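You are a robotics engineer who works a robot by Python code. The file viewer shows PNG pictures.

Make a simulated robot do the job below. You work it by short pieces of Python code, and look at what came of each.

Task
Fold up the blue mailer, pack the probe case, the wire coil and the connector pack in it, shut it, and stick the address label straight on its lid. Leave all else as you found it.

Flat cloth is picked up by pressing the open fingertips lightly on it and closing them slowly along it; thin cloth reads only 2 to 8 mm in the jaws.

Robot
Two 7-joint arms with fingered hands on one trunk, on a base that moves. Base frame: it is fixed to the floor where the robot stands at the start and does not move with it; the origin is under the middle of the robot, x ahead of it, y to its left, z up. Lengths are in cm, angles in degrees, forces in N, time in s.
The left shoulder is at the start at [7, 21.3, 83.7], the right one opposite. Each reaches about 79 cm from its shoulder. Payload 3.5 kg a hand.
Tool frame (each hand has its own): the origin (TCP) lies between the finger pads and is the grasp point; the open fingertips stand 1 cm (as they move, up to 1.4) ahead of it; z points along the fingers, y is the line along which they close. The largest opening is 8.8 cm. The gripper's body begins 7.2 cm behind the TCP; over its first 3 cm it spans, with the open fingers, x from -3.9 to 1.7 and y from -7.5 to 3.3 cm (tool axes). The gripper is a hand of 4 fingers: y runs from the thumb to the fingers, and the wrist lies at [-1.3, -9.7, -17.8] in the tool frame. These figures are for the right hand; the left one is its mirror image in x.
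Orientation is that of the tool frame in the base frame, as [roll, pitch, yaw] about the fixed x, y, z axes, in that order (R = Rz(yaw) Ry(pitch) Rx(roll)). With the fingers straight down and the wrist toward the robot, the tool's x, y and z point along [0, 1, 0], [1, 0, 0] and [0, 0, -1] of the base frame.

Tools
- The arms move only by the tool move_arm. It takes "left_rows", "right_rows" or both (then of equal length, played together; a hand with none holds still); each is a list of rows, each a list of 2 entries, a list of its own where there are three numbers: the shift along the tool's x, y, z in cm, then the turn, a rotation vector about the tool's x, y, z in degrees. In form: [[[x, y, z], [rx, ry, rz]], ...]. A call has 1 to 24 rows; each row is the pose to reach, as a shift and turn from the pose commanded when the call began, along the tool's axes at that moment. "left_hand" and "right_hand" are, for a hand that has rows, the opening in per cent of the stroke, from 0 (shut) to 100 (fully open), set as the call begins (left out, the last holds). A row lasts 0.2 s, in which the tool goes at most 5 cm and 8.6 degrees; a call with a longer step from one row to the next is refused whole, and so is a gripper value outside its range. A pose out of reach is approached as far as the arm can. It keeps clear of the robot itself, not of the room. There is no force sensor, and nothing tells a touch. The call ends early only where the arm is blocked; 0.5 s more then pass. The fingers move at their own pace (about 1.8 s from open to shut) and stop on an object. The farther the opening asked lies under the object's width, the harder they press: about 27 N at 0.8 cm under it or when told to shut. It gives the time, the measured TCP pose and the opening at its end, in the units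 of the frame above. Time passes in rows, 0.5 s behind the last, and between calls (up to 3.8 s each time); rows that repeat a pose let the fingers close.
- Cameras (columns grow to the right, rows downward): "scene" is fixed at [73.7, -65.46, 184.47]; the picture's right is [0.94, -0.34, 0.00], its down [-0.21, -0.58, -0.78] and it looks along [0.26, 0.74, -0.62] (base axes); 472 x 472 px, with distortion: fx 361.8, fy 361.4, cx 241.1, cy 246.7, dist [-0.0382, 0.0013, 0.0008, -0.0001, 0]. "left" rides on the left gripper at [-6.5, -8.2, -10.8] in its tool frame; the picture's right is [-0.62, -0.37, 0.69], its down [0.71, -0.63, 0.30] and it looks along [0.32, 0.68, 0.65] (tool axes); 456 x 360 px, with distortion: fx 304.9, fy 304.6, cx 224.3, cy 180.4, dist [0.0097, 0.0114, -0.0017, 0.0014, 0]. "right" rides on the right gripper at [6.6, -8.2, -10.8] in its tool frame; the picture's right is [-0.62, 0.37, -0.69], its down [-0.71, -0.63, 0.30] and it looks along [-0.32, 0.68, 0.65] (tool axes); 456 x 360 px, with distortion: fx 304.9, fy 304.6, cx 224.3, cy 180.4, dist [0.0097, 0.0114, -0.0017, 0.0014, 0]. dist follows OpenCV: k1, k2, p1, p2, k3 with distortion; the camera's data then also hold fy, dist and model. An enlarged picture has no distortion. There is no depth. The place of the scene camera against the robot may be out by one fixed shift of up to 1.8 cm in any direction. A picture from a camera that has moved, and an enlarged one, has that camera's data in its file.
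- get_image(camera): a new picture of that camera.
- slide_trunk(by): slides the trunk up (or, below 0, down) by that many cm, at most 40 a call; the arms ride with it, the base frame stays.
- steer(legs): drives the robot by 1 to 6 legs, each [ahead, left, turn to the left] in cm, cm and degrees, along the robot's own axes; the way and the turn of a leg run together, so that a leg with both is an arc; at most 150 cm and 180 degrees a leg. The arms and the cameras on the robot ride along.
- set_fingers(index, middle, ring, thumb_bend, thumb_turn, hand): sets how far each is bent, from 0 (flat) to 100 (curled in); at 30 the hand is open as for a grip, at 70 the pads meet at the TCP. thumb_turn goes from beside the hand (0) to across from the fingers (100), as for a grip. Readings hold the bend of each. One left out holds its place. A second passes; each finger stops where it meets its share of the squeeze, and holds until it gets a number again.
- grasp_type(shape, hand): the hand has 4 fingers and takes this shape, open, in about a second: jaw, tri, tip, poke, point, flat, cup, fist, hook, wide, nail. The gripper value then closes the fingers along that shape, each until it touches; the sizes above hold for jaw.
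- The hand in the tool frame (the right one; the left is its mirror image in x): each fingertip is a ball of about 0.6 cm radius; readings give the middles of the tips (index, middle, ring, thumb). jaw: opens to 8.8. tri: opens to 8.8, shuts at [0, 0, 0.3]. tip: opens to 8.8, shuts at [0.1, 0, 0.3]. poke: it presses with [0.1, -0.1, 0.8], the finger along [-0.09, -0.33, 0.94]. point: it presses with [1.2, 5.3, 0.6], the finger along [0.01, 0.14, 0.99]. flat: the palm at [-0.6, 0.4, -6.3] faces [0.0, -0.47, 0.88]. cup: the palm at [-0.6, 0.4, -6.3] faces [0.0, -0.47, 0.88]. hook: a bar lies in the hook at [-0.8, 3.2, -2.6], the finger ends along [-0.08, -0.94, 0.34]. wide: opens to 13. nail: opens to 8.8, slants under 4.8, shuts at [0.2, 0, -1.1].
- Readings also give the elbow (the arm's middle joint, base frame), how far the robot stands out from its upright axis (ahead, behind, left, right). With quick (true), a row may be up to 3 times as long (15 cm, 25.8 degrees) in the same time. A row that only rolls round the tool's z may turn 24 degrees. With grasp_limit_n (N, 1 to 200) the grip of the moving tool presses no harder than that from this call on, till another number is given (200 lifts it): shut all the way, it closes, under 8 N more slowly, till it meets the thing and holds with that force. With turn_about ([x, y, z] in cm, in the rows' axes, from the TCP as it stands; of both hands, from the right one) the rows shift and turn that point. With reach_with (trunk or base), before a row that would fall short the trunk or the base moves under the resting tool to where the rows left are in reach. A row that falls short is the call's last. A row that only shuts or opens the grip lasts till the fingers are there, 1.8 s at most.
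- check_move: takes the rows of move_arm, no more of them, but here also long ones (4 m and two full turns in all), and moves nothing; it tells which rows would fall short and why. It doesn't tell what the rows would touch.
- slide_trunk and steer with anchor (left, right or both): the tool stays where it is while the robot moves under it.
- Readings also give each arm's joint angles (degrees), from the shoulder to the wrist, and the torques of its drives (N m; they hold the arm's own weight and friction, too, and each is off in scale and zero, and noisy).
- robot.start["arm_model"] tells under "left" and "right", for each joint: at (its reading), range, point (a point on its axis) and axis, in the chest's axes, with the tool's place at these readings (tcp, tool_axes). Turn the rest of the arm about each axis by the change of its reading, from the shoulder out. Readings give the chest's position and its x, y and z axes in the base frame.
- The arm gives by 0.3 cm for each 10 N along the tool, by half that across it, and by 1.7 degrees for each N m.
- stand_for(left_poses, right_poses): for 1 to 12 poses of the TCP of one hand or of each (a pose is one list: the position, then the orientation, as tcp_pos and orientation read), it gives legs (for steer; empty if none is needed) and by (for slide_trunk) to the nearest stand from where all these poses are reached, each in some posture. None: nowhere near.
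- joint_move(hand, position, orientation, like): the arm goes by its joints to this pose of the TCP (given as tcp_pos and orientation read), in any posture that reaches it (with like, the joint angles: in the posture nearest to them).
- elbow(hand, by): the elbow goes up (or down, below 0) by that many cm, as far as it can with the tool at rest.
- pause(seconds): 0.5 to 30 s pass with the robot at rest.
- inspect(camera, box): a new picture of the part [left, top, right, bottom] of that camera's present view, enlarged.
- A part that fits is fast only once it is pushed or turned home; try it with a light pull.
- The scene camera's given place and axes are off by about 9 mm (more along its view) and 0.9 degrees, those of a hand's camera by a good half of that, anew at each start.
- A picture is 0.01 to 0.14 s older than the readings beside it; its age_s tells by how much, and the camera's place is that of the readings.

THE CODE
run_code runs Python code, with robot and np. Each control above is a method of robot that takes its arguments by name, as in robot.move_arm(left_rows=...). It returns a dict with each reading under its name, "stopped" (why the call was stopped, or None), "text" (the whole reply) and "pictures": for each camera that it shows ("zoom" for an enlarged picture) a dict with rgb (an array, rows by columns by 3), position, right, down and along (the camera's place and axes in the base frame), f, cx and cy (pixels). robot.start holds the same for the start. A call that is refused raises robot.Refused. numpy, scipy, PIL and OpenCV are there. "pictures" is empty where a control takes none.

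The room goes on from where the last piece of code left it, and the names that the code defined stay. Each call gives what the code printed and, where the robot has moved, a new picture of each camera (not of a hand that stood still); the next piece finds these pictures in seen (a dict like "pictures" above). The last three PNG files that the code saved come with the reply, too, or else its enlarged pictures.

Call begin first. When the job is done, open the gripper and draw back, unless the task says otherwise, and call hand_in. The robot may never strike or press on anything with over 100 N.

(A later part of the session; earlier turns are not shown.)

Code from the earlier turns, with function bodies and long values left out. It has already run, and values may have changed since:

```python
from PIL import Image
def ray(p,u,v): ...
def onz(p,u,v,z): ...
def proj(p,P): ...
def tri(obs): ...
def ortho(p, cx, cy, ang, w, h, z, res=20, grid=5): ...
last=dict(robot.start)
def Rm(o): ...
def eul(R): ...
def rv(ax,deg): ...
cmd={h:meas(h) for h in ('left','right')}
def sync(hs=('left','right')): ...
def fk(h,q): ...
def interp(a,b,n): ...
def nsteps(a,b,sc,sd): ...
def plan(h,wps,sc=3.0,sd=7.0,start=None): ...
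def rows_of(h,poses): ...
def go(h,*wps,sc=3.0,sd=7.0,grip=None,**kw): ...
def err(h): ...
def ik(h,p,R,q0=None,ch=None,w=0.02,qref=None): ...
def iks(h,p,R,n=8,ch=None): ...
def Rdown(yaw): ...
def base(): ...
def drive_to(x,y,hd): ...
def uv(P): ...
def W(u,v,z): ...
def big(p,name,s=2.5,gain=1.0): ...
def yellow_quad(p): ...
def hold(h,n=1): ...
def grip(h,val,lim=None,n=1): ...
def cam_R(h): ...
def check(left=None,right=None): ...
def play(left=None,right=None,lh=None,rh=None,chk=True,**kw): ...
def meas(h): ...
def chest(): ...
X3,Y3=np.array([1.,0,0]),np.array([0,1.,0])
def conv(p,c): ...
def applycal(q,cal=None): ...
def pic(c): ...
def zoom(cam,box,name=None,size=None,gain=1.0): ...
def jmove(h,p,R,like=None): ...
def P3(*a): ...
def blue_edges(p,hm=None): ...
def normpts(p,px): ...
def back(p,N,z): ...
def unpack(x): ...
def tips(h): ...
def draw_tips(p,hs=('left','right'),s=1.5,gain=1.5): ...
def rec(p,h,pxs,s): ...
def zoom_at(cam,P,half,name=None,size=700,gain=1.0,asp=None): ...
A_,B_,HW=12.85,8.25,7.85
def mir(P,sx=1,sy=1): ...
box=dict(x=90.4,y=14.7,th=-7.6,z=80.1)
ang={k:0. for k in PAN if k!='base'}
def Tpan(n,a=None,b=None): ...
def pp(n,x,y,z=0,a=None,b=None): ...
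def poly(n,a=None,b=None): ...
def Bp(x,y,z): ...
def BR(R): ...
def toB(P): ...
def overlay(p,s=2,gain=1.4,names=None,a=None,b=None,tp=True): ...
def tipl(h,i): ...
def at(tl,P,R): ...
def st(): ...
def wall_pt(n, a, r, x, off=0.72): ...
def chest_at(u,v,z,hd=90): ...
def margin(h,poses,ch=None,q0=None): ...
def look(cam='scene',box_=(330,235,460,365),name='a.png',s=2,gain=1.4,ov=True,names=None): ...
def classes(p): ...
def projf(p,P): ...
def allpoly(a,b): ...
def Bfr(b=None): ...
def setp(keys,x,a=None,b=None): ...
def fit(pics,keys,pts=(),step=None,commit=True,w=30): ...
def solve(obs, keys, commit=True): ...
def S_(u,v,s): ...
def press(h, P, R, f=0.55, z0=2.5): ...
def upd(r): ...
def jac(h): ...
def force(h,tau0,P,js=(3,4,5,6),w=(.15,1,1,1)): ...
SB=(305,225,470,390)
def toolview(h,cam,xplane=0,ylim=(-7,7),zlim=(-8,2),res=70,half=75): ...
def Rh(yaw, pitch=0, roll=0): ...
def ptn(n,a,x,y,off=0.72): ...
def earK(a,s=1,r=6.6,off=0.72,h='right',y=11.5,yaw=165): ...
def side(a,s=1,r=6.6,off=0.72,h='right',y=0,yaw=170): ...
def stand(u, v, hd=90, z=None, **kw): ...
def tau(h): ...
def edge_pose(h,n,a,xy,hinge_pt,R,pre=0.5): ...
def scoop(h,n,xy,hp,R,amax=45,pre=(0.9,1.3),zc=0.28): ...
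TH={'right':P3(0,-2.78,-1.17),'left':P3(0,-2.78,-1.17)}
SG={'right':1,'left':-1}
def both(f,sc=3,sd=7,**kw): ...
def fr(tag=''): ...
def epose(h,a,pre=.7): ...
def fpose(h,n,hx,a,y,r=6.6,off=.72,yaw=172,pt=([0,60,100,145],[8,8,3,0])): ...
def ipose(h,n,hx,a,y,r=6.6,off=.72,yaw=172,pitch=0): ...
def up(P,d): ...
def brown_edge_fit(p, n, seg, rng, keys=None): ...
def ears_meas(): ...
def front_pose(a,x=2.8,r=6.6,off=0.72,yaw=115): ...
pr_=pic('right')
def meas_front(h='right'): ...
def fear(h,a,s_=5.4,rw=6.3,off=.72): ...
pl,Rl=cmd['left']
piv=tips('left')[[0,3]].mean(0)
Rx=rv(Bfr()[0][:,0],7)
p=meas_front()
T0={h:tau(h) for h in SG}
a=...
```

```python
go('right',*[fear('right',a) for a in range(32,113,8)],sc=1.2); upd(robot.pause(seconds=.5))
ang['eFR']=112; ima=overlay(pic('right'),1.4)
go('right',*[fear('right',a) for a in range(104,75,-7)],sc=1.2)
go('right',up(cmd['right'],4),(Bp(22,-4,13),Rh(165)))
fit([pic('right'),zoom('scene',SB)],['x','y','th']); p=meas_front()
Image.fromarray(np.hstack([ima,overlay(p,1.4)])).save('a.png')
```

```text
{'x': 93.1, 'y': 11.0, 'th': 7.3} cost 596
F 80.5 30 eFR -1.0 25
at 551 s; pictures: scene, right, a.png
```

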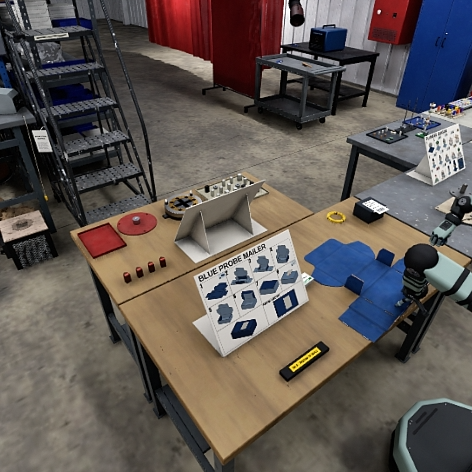

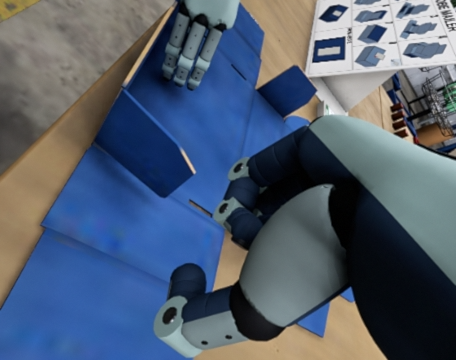

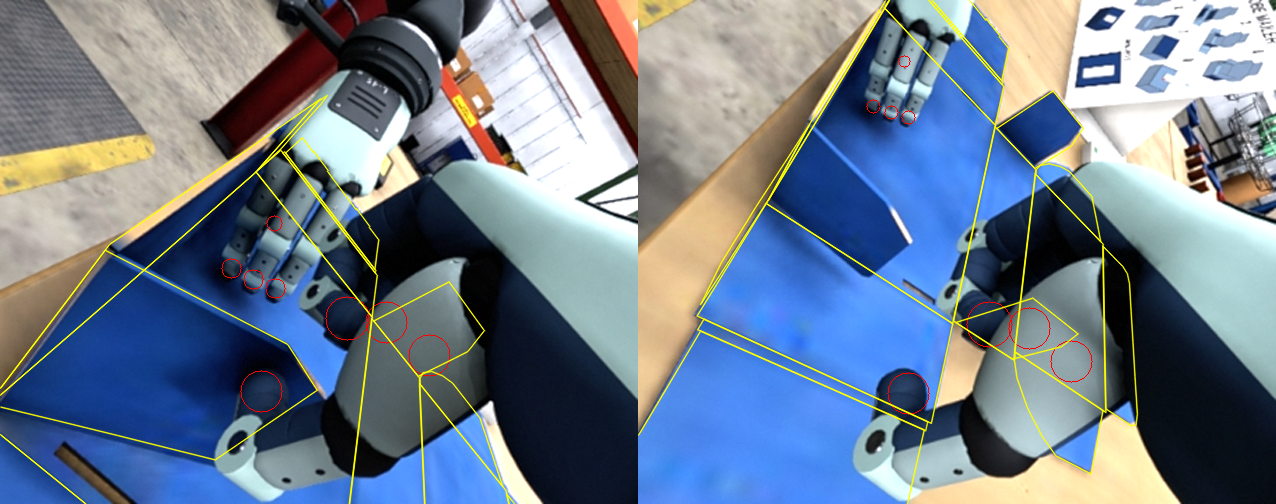

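```python
ang['eFR']=88; solve([(p,'eFR',(20.2,-14.3),S_(911-638,243,1.4))],['eFR'])
pl,Rl=cmd['left']
go('left',(Bp(-4,-4,2.5),Rh(0)),(Bp(-6,-2,12),Rh(10)),(Bp(-20,-6,14),Rh(35)),sc=2,sd=5)
upd(robot.grasp_type(shape='nail',hand='left')); play(left=hold('left'),lh=50); upd(robot.pause(seconds=.5)); upd(robot.set_fingers(hand='left',index=93))
upd(robot.grasp_type(shape='jaw',hand='right'))
Rr=Rh(180); go('right',(Bp(2.5,-3,13),Rr),grip=70)
fit([pic('left'),zoom('scene',SB)],['x','y','th']); meas_front('left')
go('right',(Bp(2.5,-3,3),Rr),sc=2); press('right',Bp(2.5,-6.0,0),Rr,0.55,z0=2)
pl,Rl=cmd['right']; piv=tips('right')[[0,3]].mean(0); Rx=rv(Bfr()[0][:,0],17)
go('right',(piv+Rx@(pl-piv),Rx@Rl),sd=2); st()
fit([pic('left'),zoom('scene',SB)],['x','y','th']); p=meas_front('left'); print(last['left_fingertips'])
Image.fromarray(overlay(p,1.4)).save('a.png')
```

```text
{'eFR': 75.4} res [-1.5 -1.1]
{'x': 93.2, 'y': 11.1, 'th': 7.5} cost 605
F 90.0 37 eFL -10.0 2
press right z 0.5 err [-0.04  0.06  0.61] [0.82 0.86 1.11 0.91]
left err [-0.02  0.18  0.08] [ 0.14 -0.01  0.09] bend [93.0, 93.0, 95.0, 38.0, 100.0] q [156.  51.  14. 132.  18.  -4. -71.]
right err [-0.12  0.15  0.71] [0.2  0.84 0.15] bend [44.0, 43.0, 42.0, 43.0, 100.0] q [ 114.   20.   32.  111.   -5.    1. -110.]
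{'x': 93.2, 'y': 11.1, 'th': 7.5} cost 1259
F 79.0 19 eFL 2.5 32
[[-0.44, -1.13, -3.76], [0.71, -0.3, -3.87], [2.09, -0.58, -4.67], [0.11, -2.8, -1.1]]
at 570 s; pictures: scene, right, left, a.png
```

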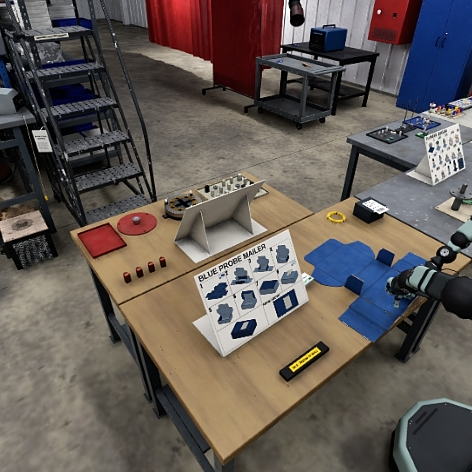

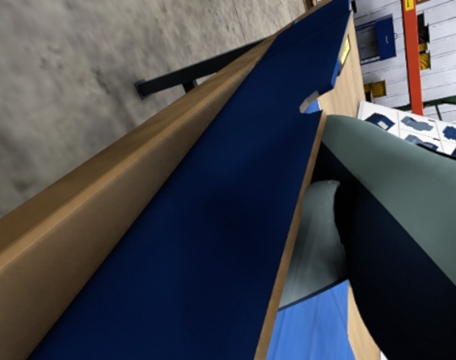

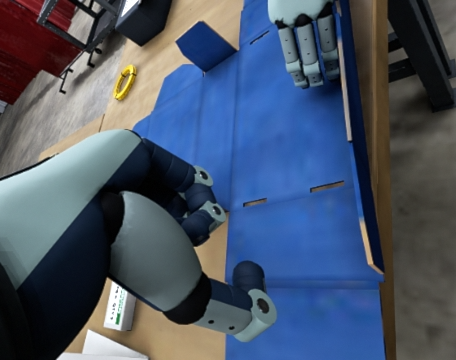

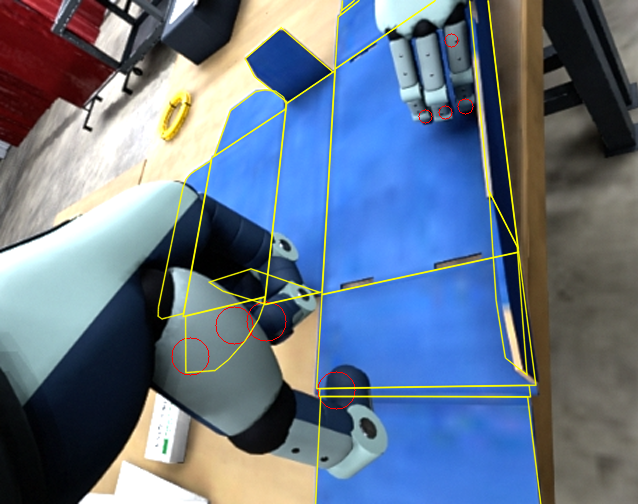

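```python
ang['eFL']=0
path=plan('left',[up(fear('left',-18),5),fear('left',-18)],2); 
play(left=path); T0={h:tau(h) for h in SG}
for a in (5,25):
    go('left',fear('left',a),sc=1); F=force('left',T0['left'],tips('left')[3])[0]; print(a,F,err('left')[0])
    if np.linalg.norm(F)>9: raise RuntimeError('jam')
go('left',*[fear('left',a) for a in range(32,121,8)],sc=1.2); upd(robot.pause(seconds=3))
ang['eFL']=120; ima=overlay(pic('left'),1.4)
go('left',*[fear('left',a) for a in range(112,77,-7)],sc=1.2)
go('left',up(cmd['left'],4),(Bp(-22,-4,13),Rh(15)))
fit([pic('left'),zoom('scene',SB)],['x','y','th']); p=pic('left'); ang['eFL']=90
Image.fromarray(np.hstack([ima,overlay(p,1.4)])).save('a.png')
```

```text
left hand would fall short: row 5 (row 5: joint 4 at its end (1 is at the shoulder); short by 0.5 cm and 3.0 degrees; another posture of the arm reaches the last pose; with reach_with the robot looks for a place from which the rows are in reach)
left fingertips at the last pose, as now bent (base frame): [[157.8, -3.9, 88.8], [156.7, -3.1, 89.2], [155.3, -3.5, 89.7], [157.4, -4.4, 85.7]]
Traceback (most recent call last):
  File "code86", line 3, in <module>
    play(left=path); T0={h:tau(h) for h in SG}
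    ~~~~^^^^^^^^^^^
  File "code28", line 12, in play
    if 'short' in t: print(t[:600]); raise RuntimeError('unreachable')
                                     ^^^^^^^^^^^^^^^^^^^^^^^^^^^^^^^^^
RuntimeError: unreachable
at 570 s; pictures: scene
```

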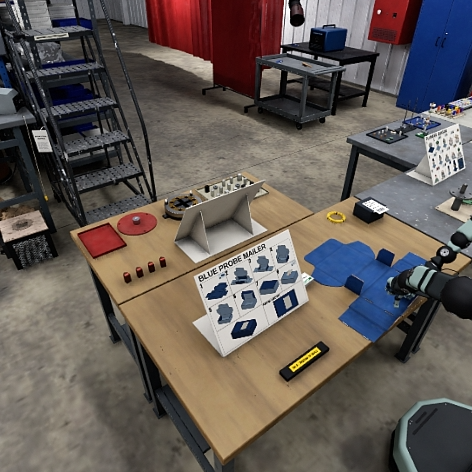

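```python
def fear(h,a,s_=5.4,rw=6.3,off=.72):
    s=SG[h]; n='eFR' if s>0 else 'eFL'; yaw=135+0.45*max(a,0)
    return at(TH[h],ptn(n,a,s*(12.6+s_),-(B_+rw),off),Rh(yaw if s>0 else 180-yaw,18))
play(left=plan('left',[up(fear('left',-18),4),fear('left',-18)],2)); T0={h:tau(h) for h in SG}
for a in (5,25):
    go('left',fear('left',a),sc=1); F=force('left',T0['left'],tips('left')[3])[0]; print(a,F,err('left')[0])
    if np.linalg.norm(F)>9: raise RuntimeError('jam')
go('left',*[fear('left',a) for a in range(32,121,8)],sc=1.2); upd(robot.pause(seconds=3))
ang['eFL']=120; ima=overlay(pic('left'),1.4)
go('left',*[fear('left',a) for a in range(112,77,-7)],sc=1.2)
go('left',up(cmd['left'],4),(Bp(-22,-4,13),Rh(15)))
fit([pic('left'),zoom('scene',SB)],['x','y','th']); p=pic('left'); ang['eFL']=90
Image.fromarray(np.hstack([ima,overlay(p,1.4)])).save('a.png')
```

```text
5 [ 0.45 -1.28  0.01] [-0.04  0.11 -0.05]
25 [-1.6  -3.86  0.57] [ 0.12  0.17 -0.09]
{'x': 93.1, 'y': 11.1, 'th': 7.1} cost 669
at 584 s; pictures: scene, left, a.png
```

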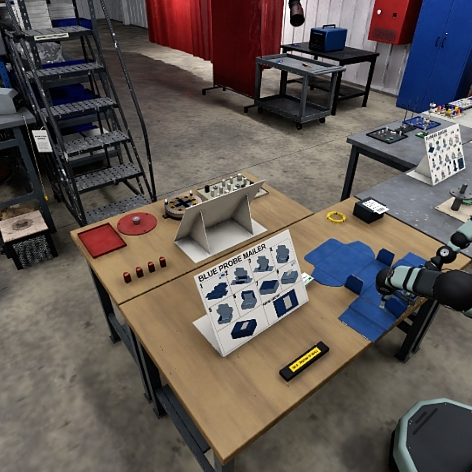

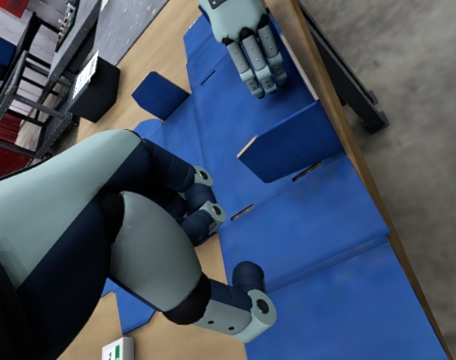

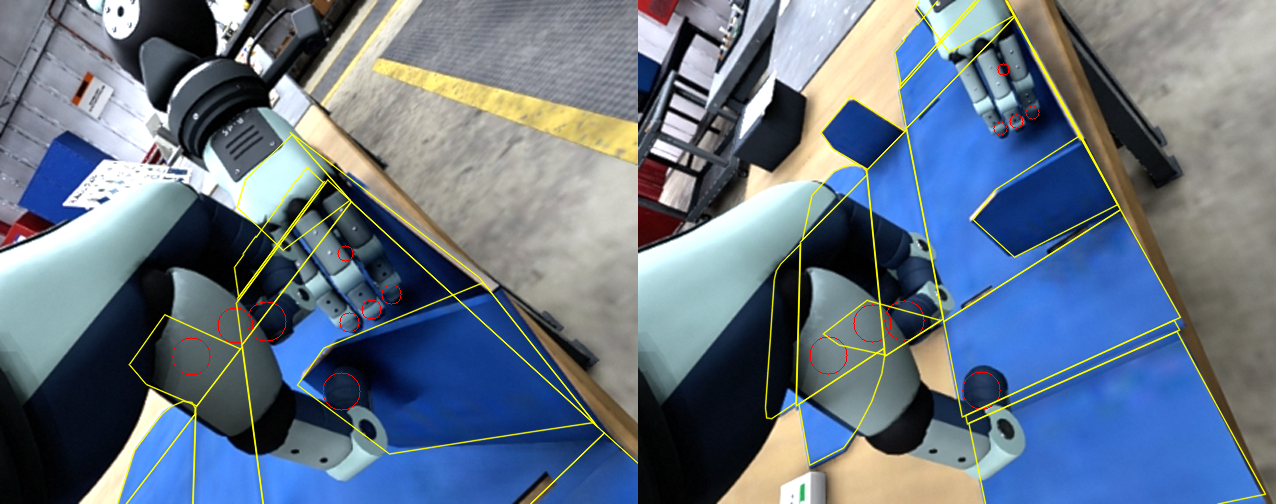

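```python
pl,Rl=cmd['right']; piv=tips('right')[[0,3]].mean(0); Rx=rv(Bfr()[0][:,0],-17)
go('right',(piv+Rx@(pl-piv),Rx@Rl),sd=3)
go('right',up(cmd['right'],1.5),(Bp(2.5,-3.5,3),None),(Bp(2.5,-3.5,13),None),(Bp(4,-8.25,13),Rh(100)),sc=2,grip=70)
fit([pic('left'),zoom('scene',SB)],['x','y','th']); p=pic('left'); sc_,a=brown_edge_fit(p,'F',((-4,-16.1),(-12,-16.1)),(60,140)); print('F',a,sc_); ang['F']=a if sc_>15 else 90
def move_box(h,nb,G,R,opening=45,lim=10):
    go(h,(G+[0,0,5],R),grip=opening); go(h,(G,R),sc=1.5); grip(h,0,lim,n=8)
    R0,t0=Bfr(); Rn,tn=Bfr(nb); go(h,(Rn@toB(G)+tn,Rn@R0.T@R),sc=1,sd=2)
    grip(h,opening,200,n=5); box.update(nb); go(h,up(cmd[h],5))
move_box('right',dict(box,x=94,y=13,th=0),pp('F',4,-(B_+6)),Rh(90))
go('right',(Bp(20,-4,14),Rh(160)))
ps=zoom('scene',SB); fit([pic('left'),pic('right'),ps],['x','y','th']); Image.fromarray(overlay(pic('right'),1.4)).save('a.png')
```

```text
{'x': 93.0, 'y': 11.1, 'th': 7.1} cost 710
F 89.5 27.651226
right width 0.0 bend [71.0, 70.0, 71.0, 70.0, 100.0]
right width 3.93 bend [52.0, 52.0, 52.0, 53.0, 100.0]
{'x': 93.8, 'y': 12.5, 'th': 2.1} cost 971
at 604 s; pictures: scene, right, a.png
```

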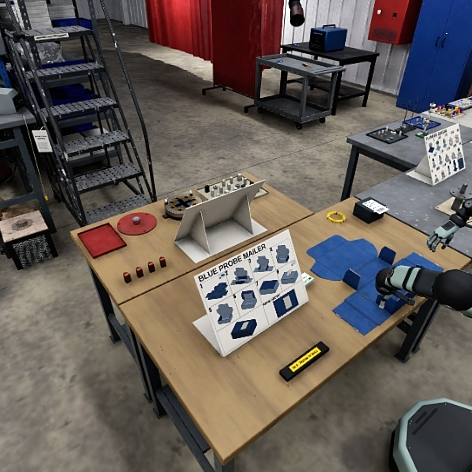

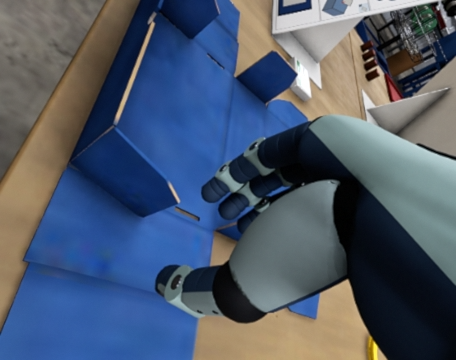

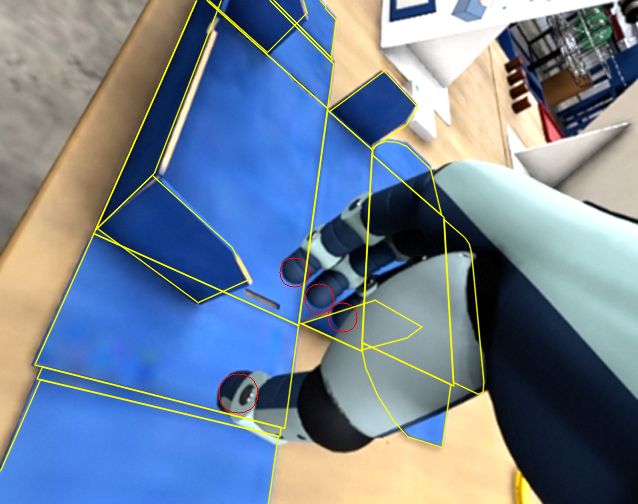

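```python
def thumb_hook(h):
    upd(robot.grasp_type(shape='nail',hand=h)); play(**{h:hold(h),h[0]+'h':50},grasp_limit_n=200); upd(robot.pause(seconds=.5)); upd(robot.set_fingers(hand=h,index=93))
thumb_hook('right'); upd(robot.grasp_type(shape='jaw',hand='left'))
Rl=Rh(35); go('left',(Bp(-4,2.5,13),Rl),grip=70); press('left',Bp(-4,2.5,0),Rl,0.5)
ang['F']=89
go('right',up(fear('right',58),4),fear('right',58),sc=2); ang['F']=86
go('right',*[fear('right',a) for a in range(70,119,8)],sc=1.2); upd(robot.pause(seconds=3))
go('right',*[fear('right',a) for a in range(110,74,-7)],sc=1.2)
go('right',up(cmd['right'],4),(Bp(22,-4,13),Rh(165)))
fit([pic('right'),zoom('scene',SB)],['x','y','th']); p=pic('right'); ang['F']=brown_edge_fit(p,'F',((4,-16.1),(12,-16.1)),(60,140))[1]
ang['eFR']=brown_edge_fit(p,'eFR',((20.1,-14.35),(19,-15)),(60,120))[1]; print(ang['F'],ang['eFR'])
Image.fromarray(overlay(p,1.4)).save('a.png')
```

```text
press left z 0.55 err [0.37 0.51 0.67] [0.8  1.03 1.23 0.85]
{'x': 93.8, 'y': 12.6, 'th': 2.1} cost 804
91.5 91.5
at 626 s; pictures: scene, right, left, a.png
```

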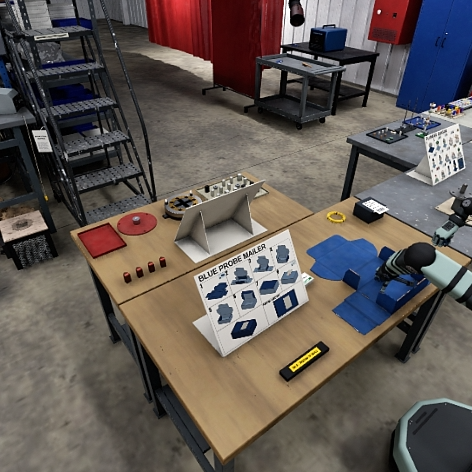

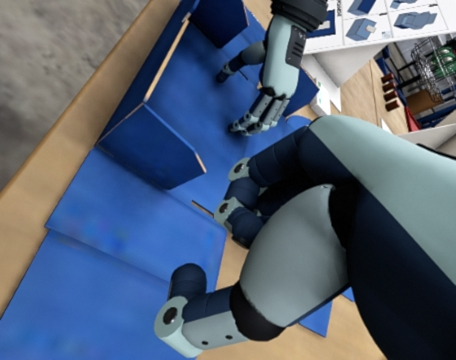

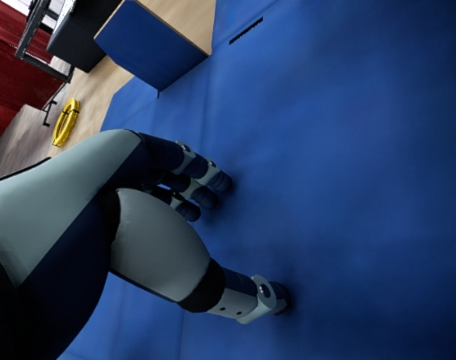

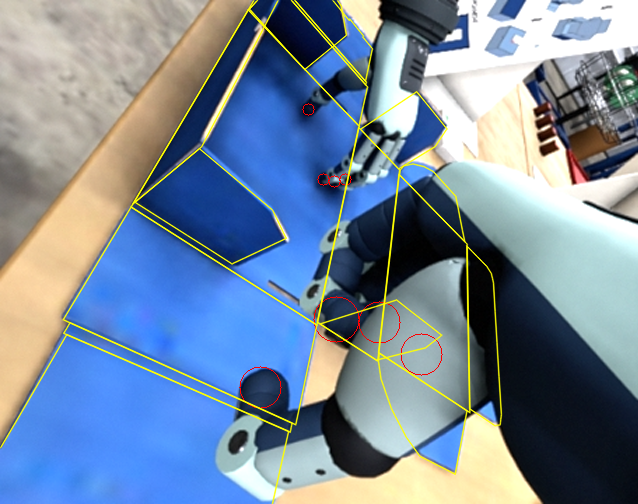

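```python
go('left',up(cmd['left'],12),(Bp(-27,0,14),Rh(10))); thumb_hook('left')
RR={'right':Rh(175,8),'left':Rh(5,8)}
both(lambda h:[at(TH[h],Bp(SG[h]*31,0,12),RR[h]),at(TH[h],Bp(SG[h]*31,0,1.3),RR[h])],sc=2); upd(robot.pause(seconds=.5))
pl,pr_=pic('left'),pic('right'); fit([pl,pr_,zoom('scene',SB)],['x','y','th']); st()
Image.fromarray(np.hstack([overlay(pl,1.5),overlay(pr_,1.5)])).save('a.png')
```

```text
{'x': 93.4, 'y': 12.4, 'th': 2.2} cost 5639
left err [ 0.21  0.12 -0.12] [-0.07 -0.21  0.07] bend [93.0, 93.0, 95.0, 38.0, 100.0] q [ 109.   44.   18.   76.  -17.  -48. -105.]
right err [ 0.11 -0.02  0.22] [-0.09  0.2   0.07] bend [93.0, 93.0, 95.0, 38.0, 100.0] q [ 104.   42.   25.   68.  -11.  -55. -109.]
at 638 s; pictures: scene, right, left, a.png
```

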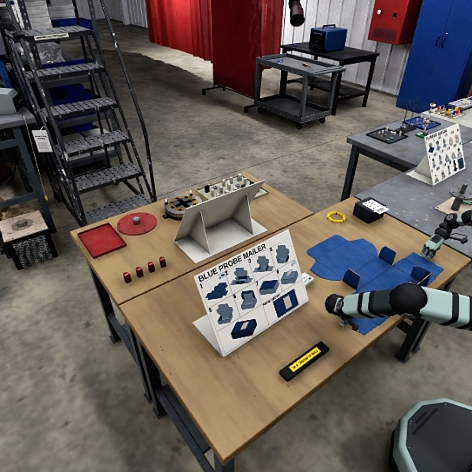

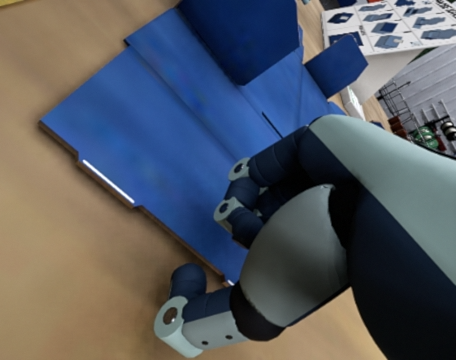

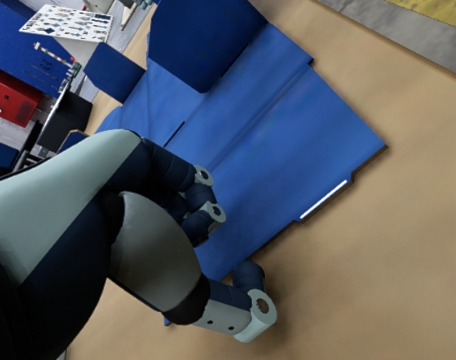

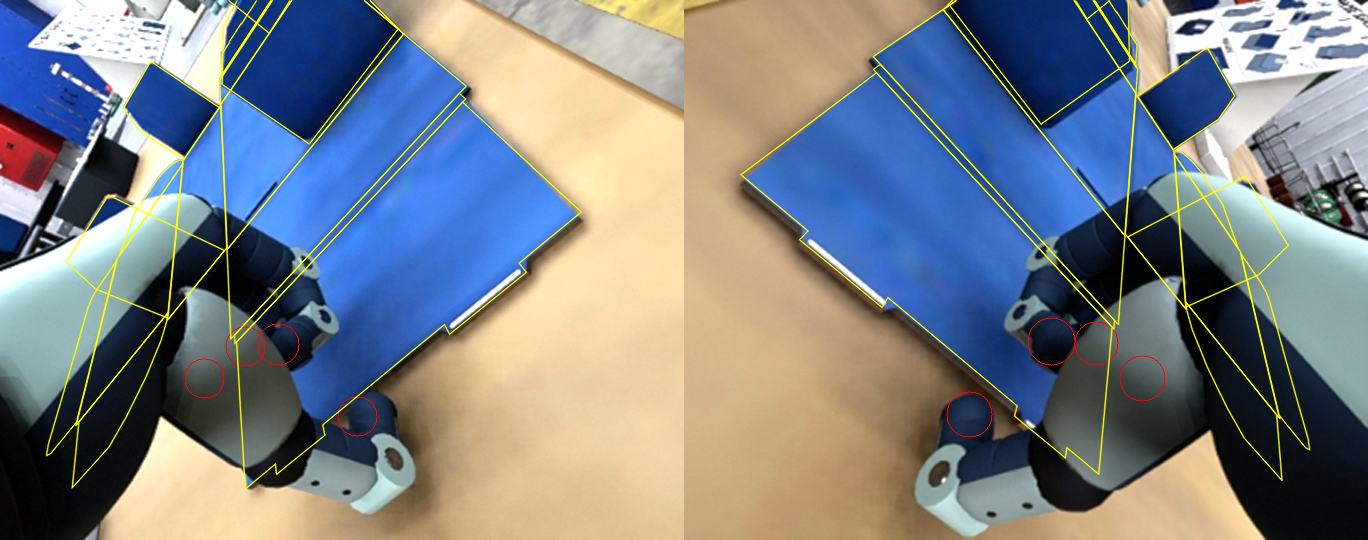

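```python
T0={h:tau(h) for h in SG}
both(lambda h:[at(TH[h],Bp(SG[h]*30.5,0,0.32),RR[h])],sc=.4); fr('down')
both(lambda h:[at(TH[h],Bp(SG[h]*29.2,0,0.32),RR[h])],sc=.4); fr('in')
def spose(h,a,pre=.2):
    s=SG[h]; r=np.radians(a); rad=P3(s*np.cos(r),0,np.sin(r)); E=P3(s*21,0,0)+8.0*rad
    return at(TH[h],Bp(*(E+[s*.55,0,.5]-pre*rad)),RR[h])
both(lambda h:[spose(h,a,.3) for a in (1,3,6,9,12)],sc=.5); fr(12)
both(lambda h:[spose(h,a,.25) for a in (16,20,24,28,32)],sc=.6); fr(32)
Image.fromarray(np.hstack([pic('left')['rgb'],pic('right')['rgb']])).save('a.png')
```

```text
down ('l', array([ 1.8, -0.8,  4.7]), array([-30.59,   0.08,   0.63])) ('r', array([-1.6, -0.5,  0.8]), array([30.65, -0.03,  0.57]))
in ('l', array([-3.8, -0.4,  7.6]), array([-29.67,   0.25,   0.52])) ('r', array([4.5, 1.1, 5.8]), array([29.7 ,  0.08,  0.6 ]))
12 ('l', array([-4.8, -0.5, -0.7]), array([-29.36,   0.1 ,   1.88])) ('r', array([ 6.1, -0.4,  2.7]), array([29.54, -0.  ,  2.09]))
32 ('l', array([-6.5, -0.3, -0.2]), array([-28.53,   0.07,   4.48])) ('r', array([ 5.7,  1.3, -0.1]), array([28.73,  0.06,  4.4 ]))
at 643 s; pictures: scene, right, left, a.png
```

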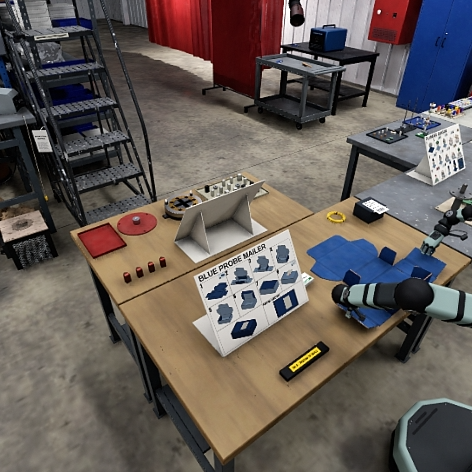

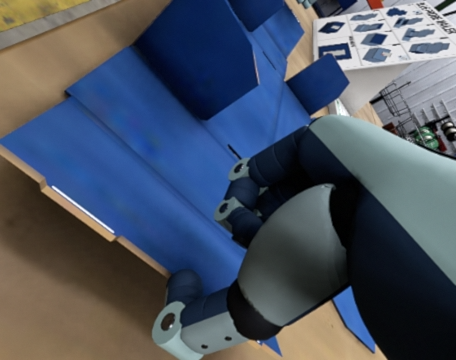

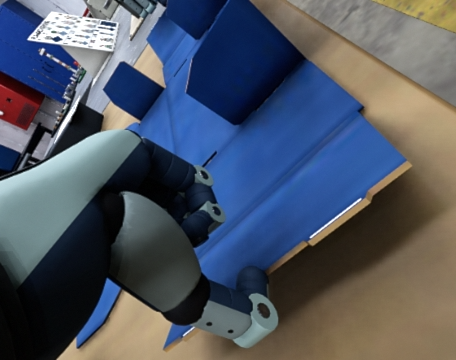

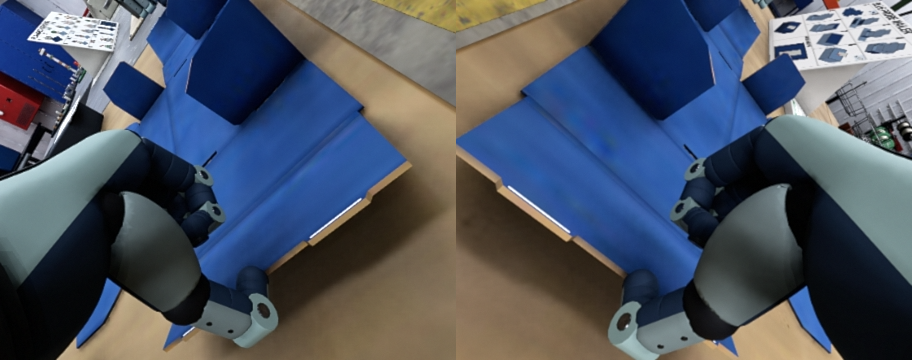

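```python
both(lambda h:[spose(h,a,.3) for a in (36,40,44,48,52)],sc=.6); fr(52)
both(lambda h:[spose(h,a,.35) for a in (56,60,64,68)],sc=.6); fr(68); upd(robot.pause(seconds=3))
ims=[pic('left')['rgb'],pic('right')['rgb']]
both(lambda h:[spose(h,a,.2) for a in (62,56,50,44)],sc=.8)
both(lambda h:[(cmd[h][0]+[SG[h]*1,0,.8],None),(cmd[h][0]+[SG[h]*5,0,2],None)],sc=1)
for n in ('sL','IL','sR','IR'): ang[n]=15
pl,pr_=pic('left'),pic('right'); fit([pl,pr_,zoom('scene',SB)],['x','y','th','IL','IR'])
Image.fromarray(np.hstack(ims)).save('b.png'); Image.fromarray(np.hstack([overlay(pl,1.5),overlay(pr_,1.5)])).save('a.png')
```

```text
52 ('l', array([-7.7, -1.7,  4.2]), array([-26.9 ,   0.18,   6.74])) ('r', array([ 6.5, -1.9,  3.5]), array([27.03,  0.11,  6.79]))
68 ('l', array([-4.5, -1.8,  6.3]), array([-24.74,   0.08,   7.85])) ('r', array([ 5.5, -1.3,  7.7]), array([24.97,  0.11,  7.94]))
{'x': 93.6, 'y': 12.4, 'th': 2.1, 'IL': 18.7, 'IR': 22.2} cost 5472
at 653 s; pictures: scene, right, left, b.png, a.png
```

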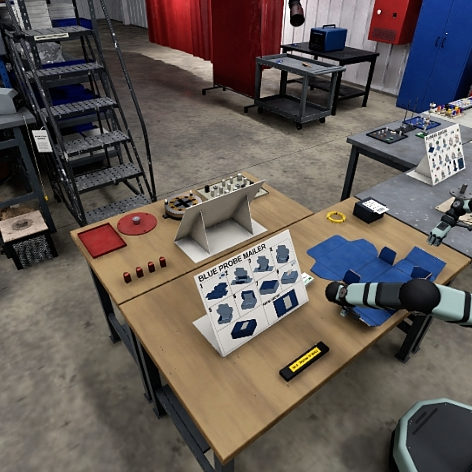

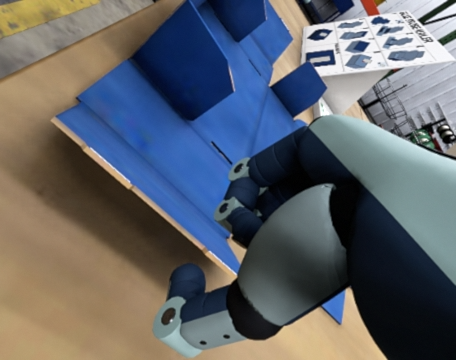

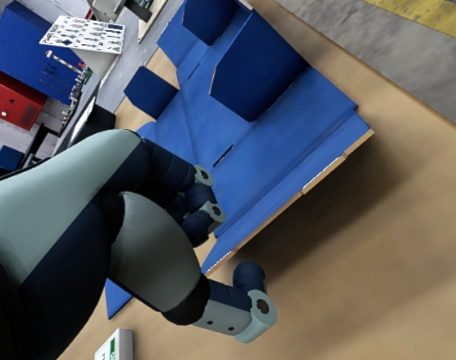

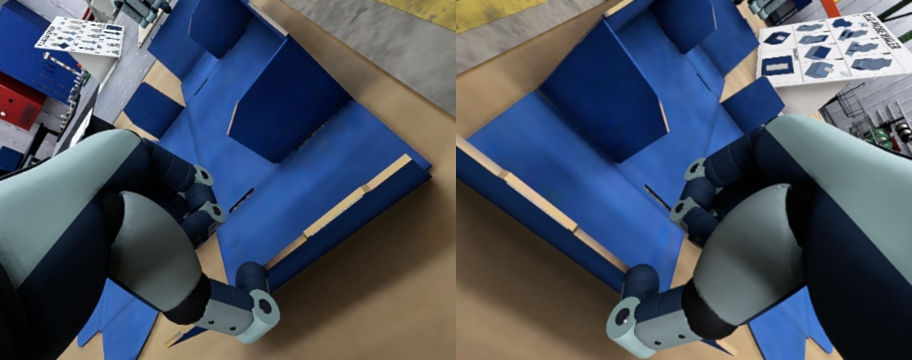

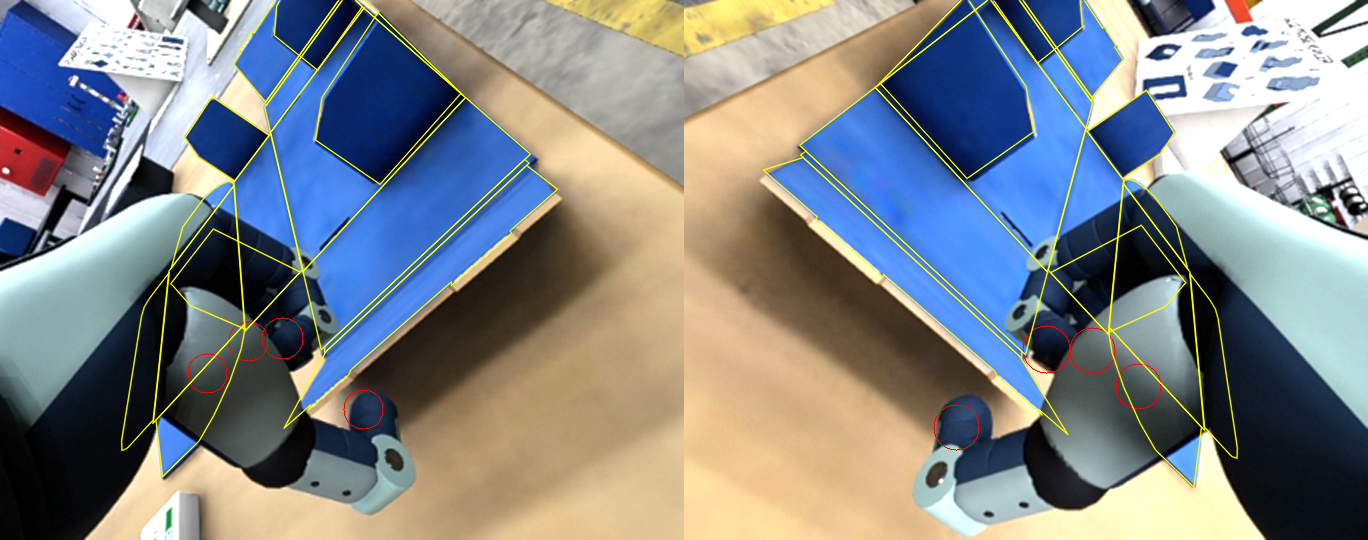

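```python
def chain(s,S,rel,r,y=0,off=0):
    k='R' if s>0 else 'L'; aa=dict(ang); aa['S'+k]=S; aa['s'+k]=rel/2; aa['I'+k]=rel/2
    return pp('I'+k,s*(21.3+r),y,-off,aa)
def setside(s,S,rel):
    k='R' if s>0 else 'L'; ang['S'+k]=S; ang['s'+k]=rel/2; ang['I'+k]=rel/2
setside(1,0,37); setside(-1,0,34)
both(lambda h:[(Bp(SG[h]*30,-1,16),Rh(90+SG[h]*75,5))])
for h in SG: upd(robot.grasp_type(shape='jaw',hand=h))
stand(100,-35,90,112)
Rl=Rh(40); go('left',(Bp(-4,0,14),Rl),grip=70); fit([pic('left'),pic('right'),zoom('scene',SB)],['x','y','th'])
press('left',Bp(-4,0,0),Rl,0.65)
def spinch(s,S,rel,pitch,r=6.2,y=0,yaw=178):
    R=Rh(yaw if s>0 else 180-yaw,pitch); return at([0,0,.28],chain(s,S,rel,r,y-0.5),R)
G=spinch(1,0,37,40); pre=(G[0]-3.5*G[1][:,2],G[1])
path=[spinch(1,S,np.interp(S,[0,20,88],[37,45,48]),np.interp(S,[0,88],[40,-25])) for S in range(0,89,4)]
print(check(right=plan('right',[up(pre,4),pre,G])+path)[:200])
go('right',up(pre,4),pre,grip=40); go('right',G,sc=1); st()
p=pic('right'); Image.fromarray(overlay(p,1.5)).save('a.png')
```

```text
chest [100.24 -34.79 112.06] hd 90.1
{'x': 93.7, 'y': 12.3, 'th': 2.0} cost 1816
press left z 0.4 err [0.17 0.23 0.67] [0.74 0.81 1.08 0.74]
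every row is in reach
right fingertips at the last pose, as now bent (base frame): [[172.3, 15.5, 90.8], [171.8, 17.0, 90.6], [171.2, 18.1, 90.9], [180.6, 18.7, 95.1]]
left err [0.07 0.46 0.71] [ 0.7  -0.17  0.54] bend [42.0, 41.0, 42.0, 44.0, 99.0] q [120.  27.  27. 113.   3.  11. -64.]
right err [ 0.12 -0.    0.01] [ 0.2   0.3  -0.01] bend [54.0, 54.0, 54.0, 54.0, 100.0] q [  85.   54.   54.   74.  -25.  -66. -103.]
at 668 s; pictures: scene, right, left, a.png
```

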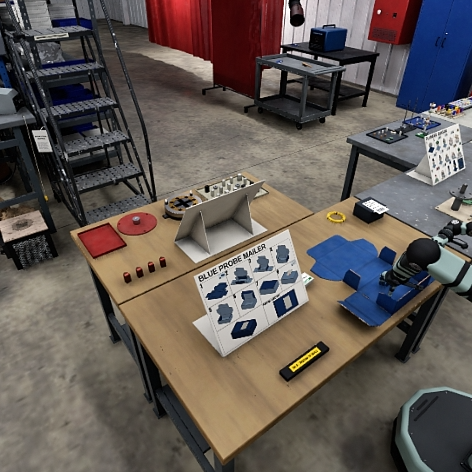

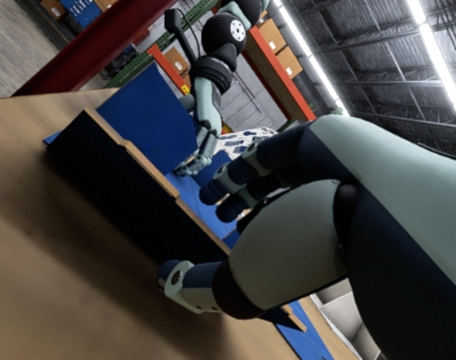

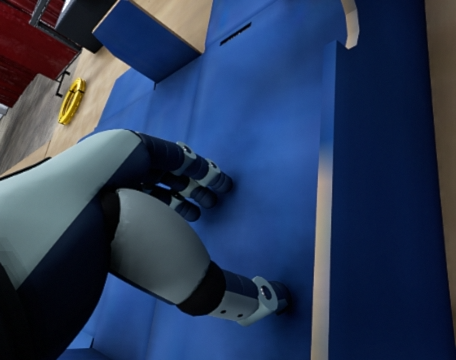

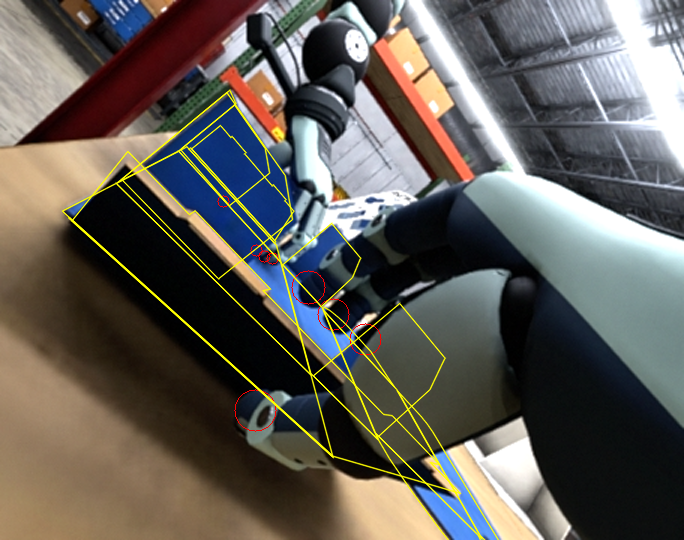

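```python
grip('right',0,10,n=8); T0={h:tau(h) for h in SG}
play(right=plan('right',path[:12],1.0)); st(); setside(1,44,46)
ps=zoom('scene',(345,235,445,335)); Image.fromarray(np.hstack([overlay(ps,1.2)[:540],overlay(pic('right'),1.5)])).save('a.png')
```

```text
right width 0.02 bend [71.0, 71.0, 71.0, 69.0, 100.0]
left err [0.1  0.46 0.71] [0.36 0.05 0.54] bend [44.0, 43.0, 42.0, 44.0, 99.0] q [121.  27.  27. 114.   4.  11. -64.]
right err [-0.12  0.05  0.1 ] [ 0.3  -0.1   0.28] bend [71.0, 71.0, 71.0, 69.0, 100.0] q [130.  38.  33. 101.   5. -39. -98.]
at 675 s; pictures: scene, right, a.png
```

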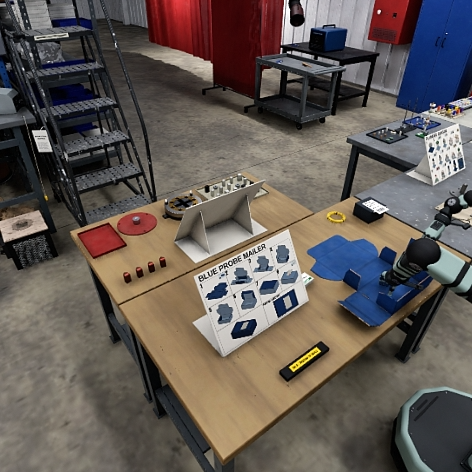

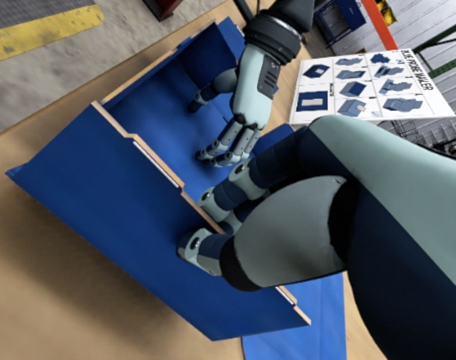

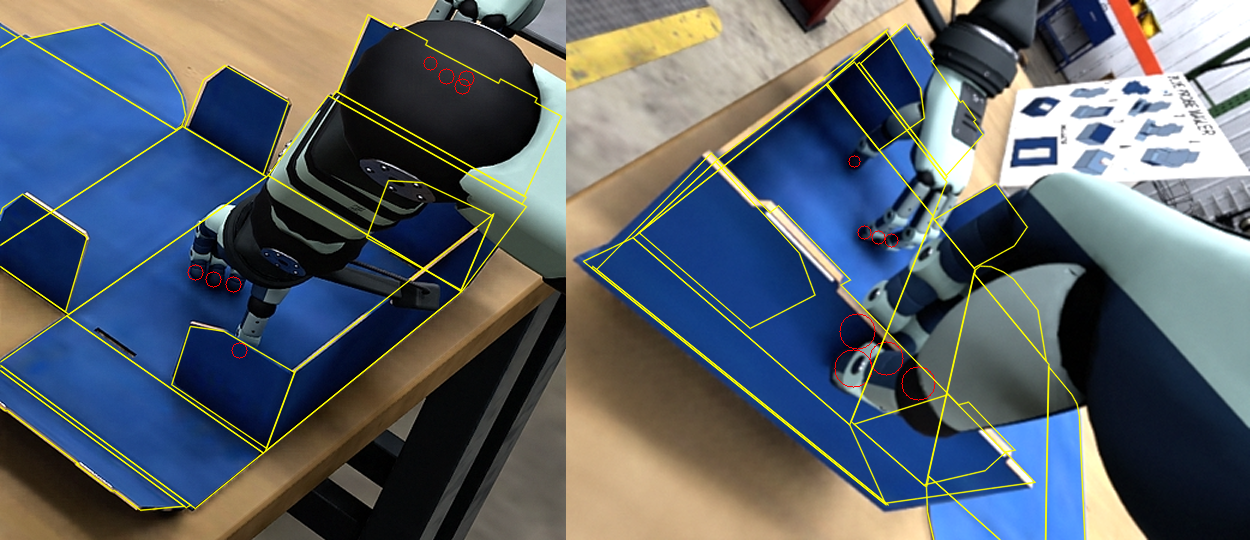

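```python
play(right=plan('right',path[12:],1.0)); st(); setside(1,88,48); upd(robot.pause(seconds=4))
ima=overlay(pic('right'),1.4)
go('right',*[spinch(1,S,42,np.interp(S,[0,88],[40,-25])) for S in range(84,63,-4)],sc=1)
grip('right',50,200,n=5)
go('right',(cmd['right'][0]-4*cmd['right'][1][:,2],None),(Bp(26,-6,20),Rh(150,10)))
setside(1,64,40); p=pic('right'); ps=zoom('scene',SB); fit([p,ps],['x','y','th','SR','IR'])
Image.fromarray(np.hstack([ima,overlay(p,1.4)])).save('a.png')
```

```text
left err [0.06 0.49 0.71] [ 0.49 -0.09  0.44] bend [44.0, 43.0, 42.0, 44.0, 99.0] q [120.  27.  27. 113.   4.  11. -64.]
right err [-0.23 -0.03 -0.06] [-0.2  -0.5  -0.01] bend [70.0, 71.0, 70.0, 69.0, 100.0] q [133.  -0.  41.  90.  25. -40. -80.]
right width 4.3 bend [50.0, 50.0, 50.0, 52.0, 100.0]
{'x': 93.8, 'y': 12.3, 'th': 1.5, 'SR': 59.6, 'IR': 24.9} cost 1655
at 688 s; pictures: scene, right, a.png
```

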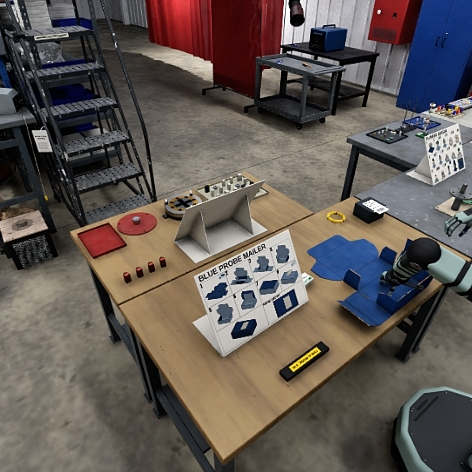

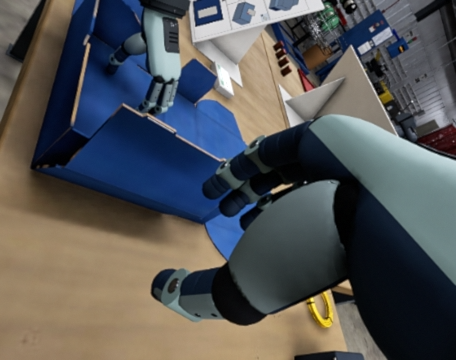

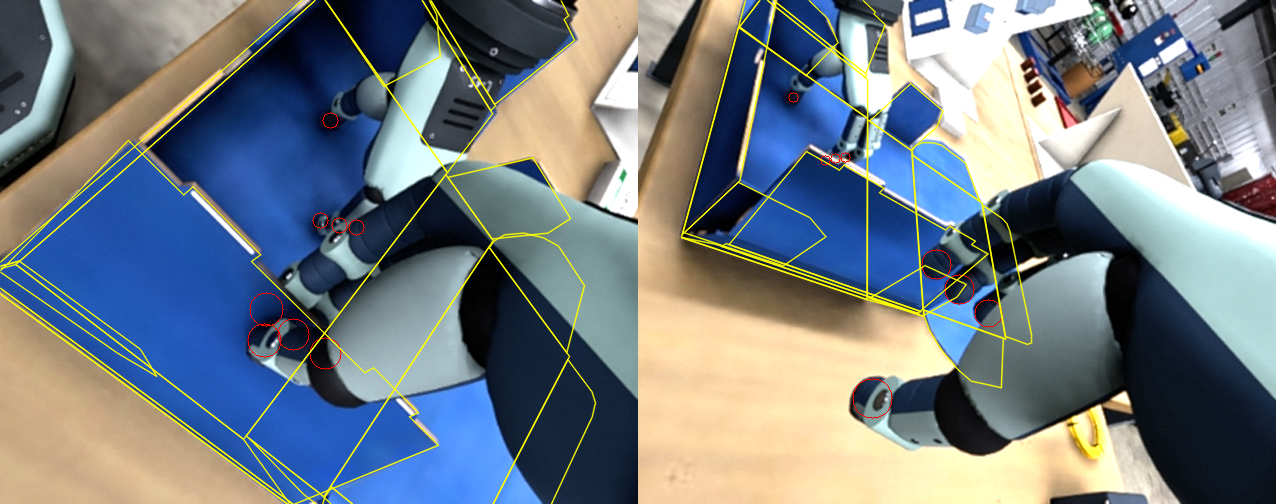

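```python
setside(1,60,45)
go('left',up(cmd['left'],13),(Bp(-16,4,17),Rh(10)))
go('right',(Bp(18,-4,22),Rh(120)),grip=70)
stand(94,-31.5,90,111)
upd(robot.grasp_type(shape='tip',hand='left')); play(left=hold('left'),lh=40); upd(robot.pause(seconds=.6)); print(last['left_fingertips'])
go('right',(Bp(0,-.5,21),Rh(98)),(Bp(0,-.5,10),Rh(98)))
def Rlean(yaw,lean): return BR(rv(X3,lean)@Rdown(yaw))
def kpinch(a,s_=5.8,r=5.4):
    aa=dict(ang); aa['K']=a; aa['eKL']=89
    return at([0,0,.28],pp('eKL',-(12.6+s_),B_+r,0,aa),Rlean(0,np.interp(a,[0,90],[-5,35])))
go('left',up(kpinch(0),7),up(kpinch(0),3.5))
fit([pic('left'),pic('right'),zoom('scene',SB)],['x','y','th'])
press('right',Bp(0,-.5,0),Rh(98),0.7)
print(check(left=plan('left',[kpinch(a) for a in range(0,92,5)]))[:200])
go('left',kpinch(0),sc=1); st()
Image.fromarray(np.hstack([overlay(pic('left'),1.4),overlay(pic('right'),1.4)])).save('a.png')
```

```text
chest [ 94.12 -31.51 111.15] hd 90.0
[[0.0, 2.37, 0.35], [0.7, -0.35, -3.93], [2.1, -0.62, -4.58], [0.04, -2.41, 0.21]]
{'x': 93.8, 'y': 12.2, 'th': 1.6} cost 1380
press right z 0.35 err [-0.18  0.14  0.8 ] [0.89 0.88 1.18 0.92]
every row is in reach
left fingertips at the last pose, as now bent (base frame): [[157.9, 13.8, 85.4], [156.1, 11.2, 89.2], [155.5, 11.8, 90.6], [153.5, 12.2, 85.5]]
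left err [0.06 0.02 0.  ] [-0.    0.1  -0.34] bend [54.0, 93.0, 95.0, 55.0, 100.0] q [111.  19.  29.  63.  -6. -57. -88.]
right err [ 0.01 -0.13  0.77] [0.81 0.04 0.06] bend [42.0, 43.0, 42.0, 43.0, 99.0] q [123.  -9.  43. 118.  44.  28.  20.]
at 709 s; pictures: scene, right, left, a.png
```

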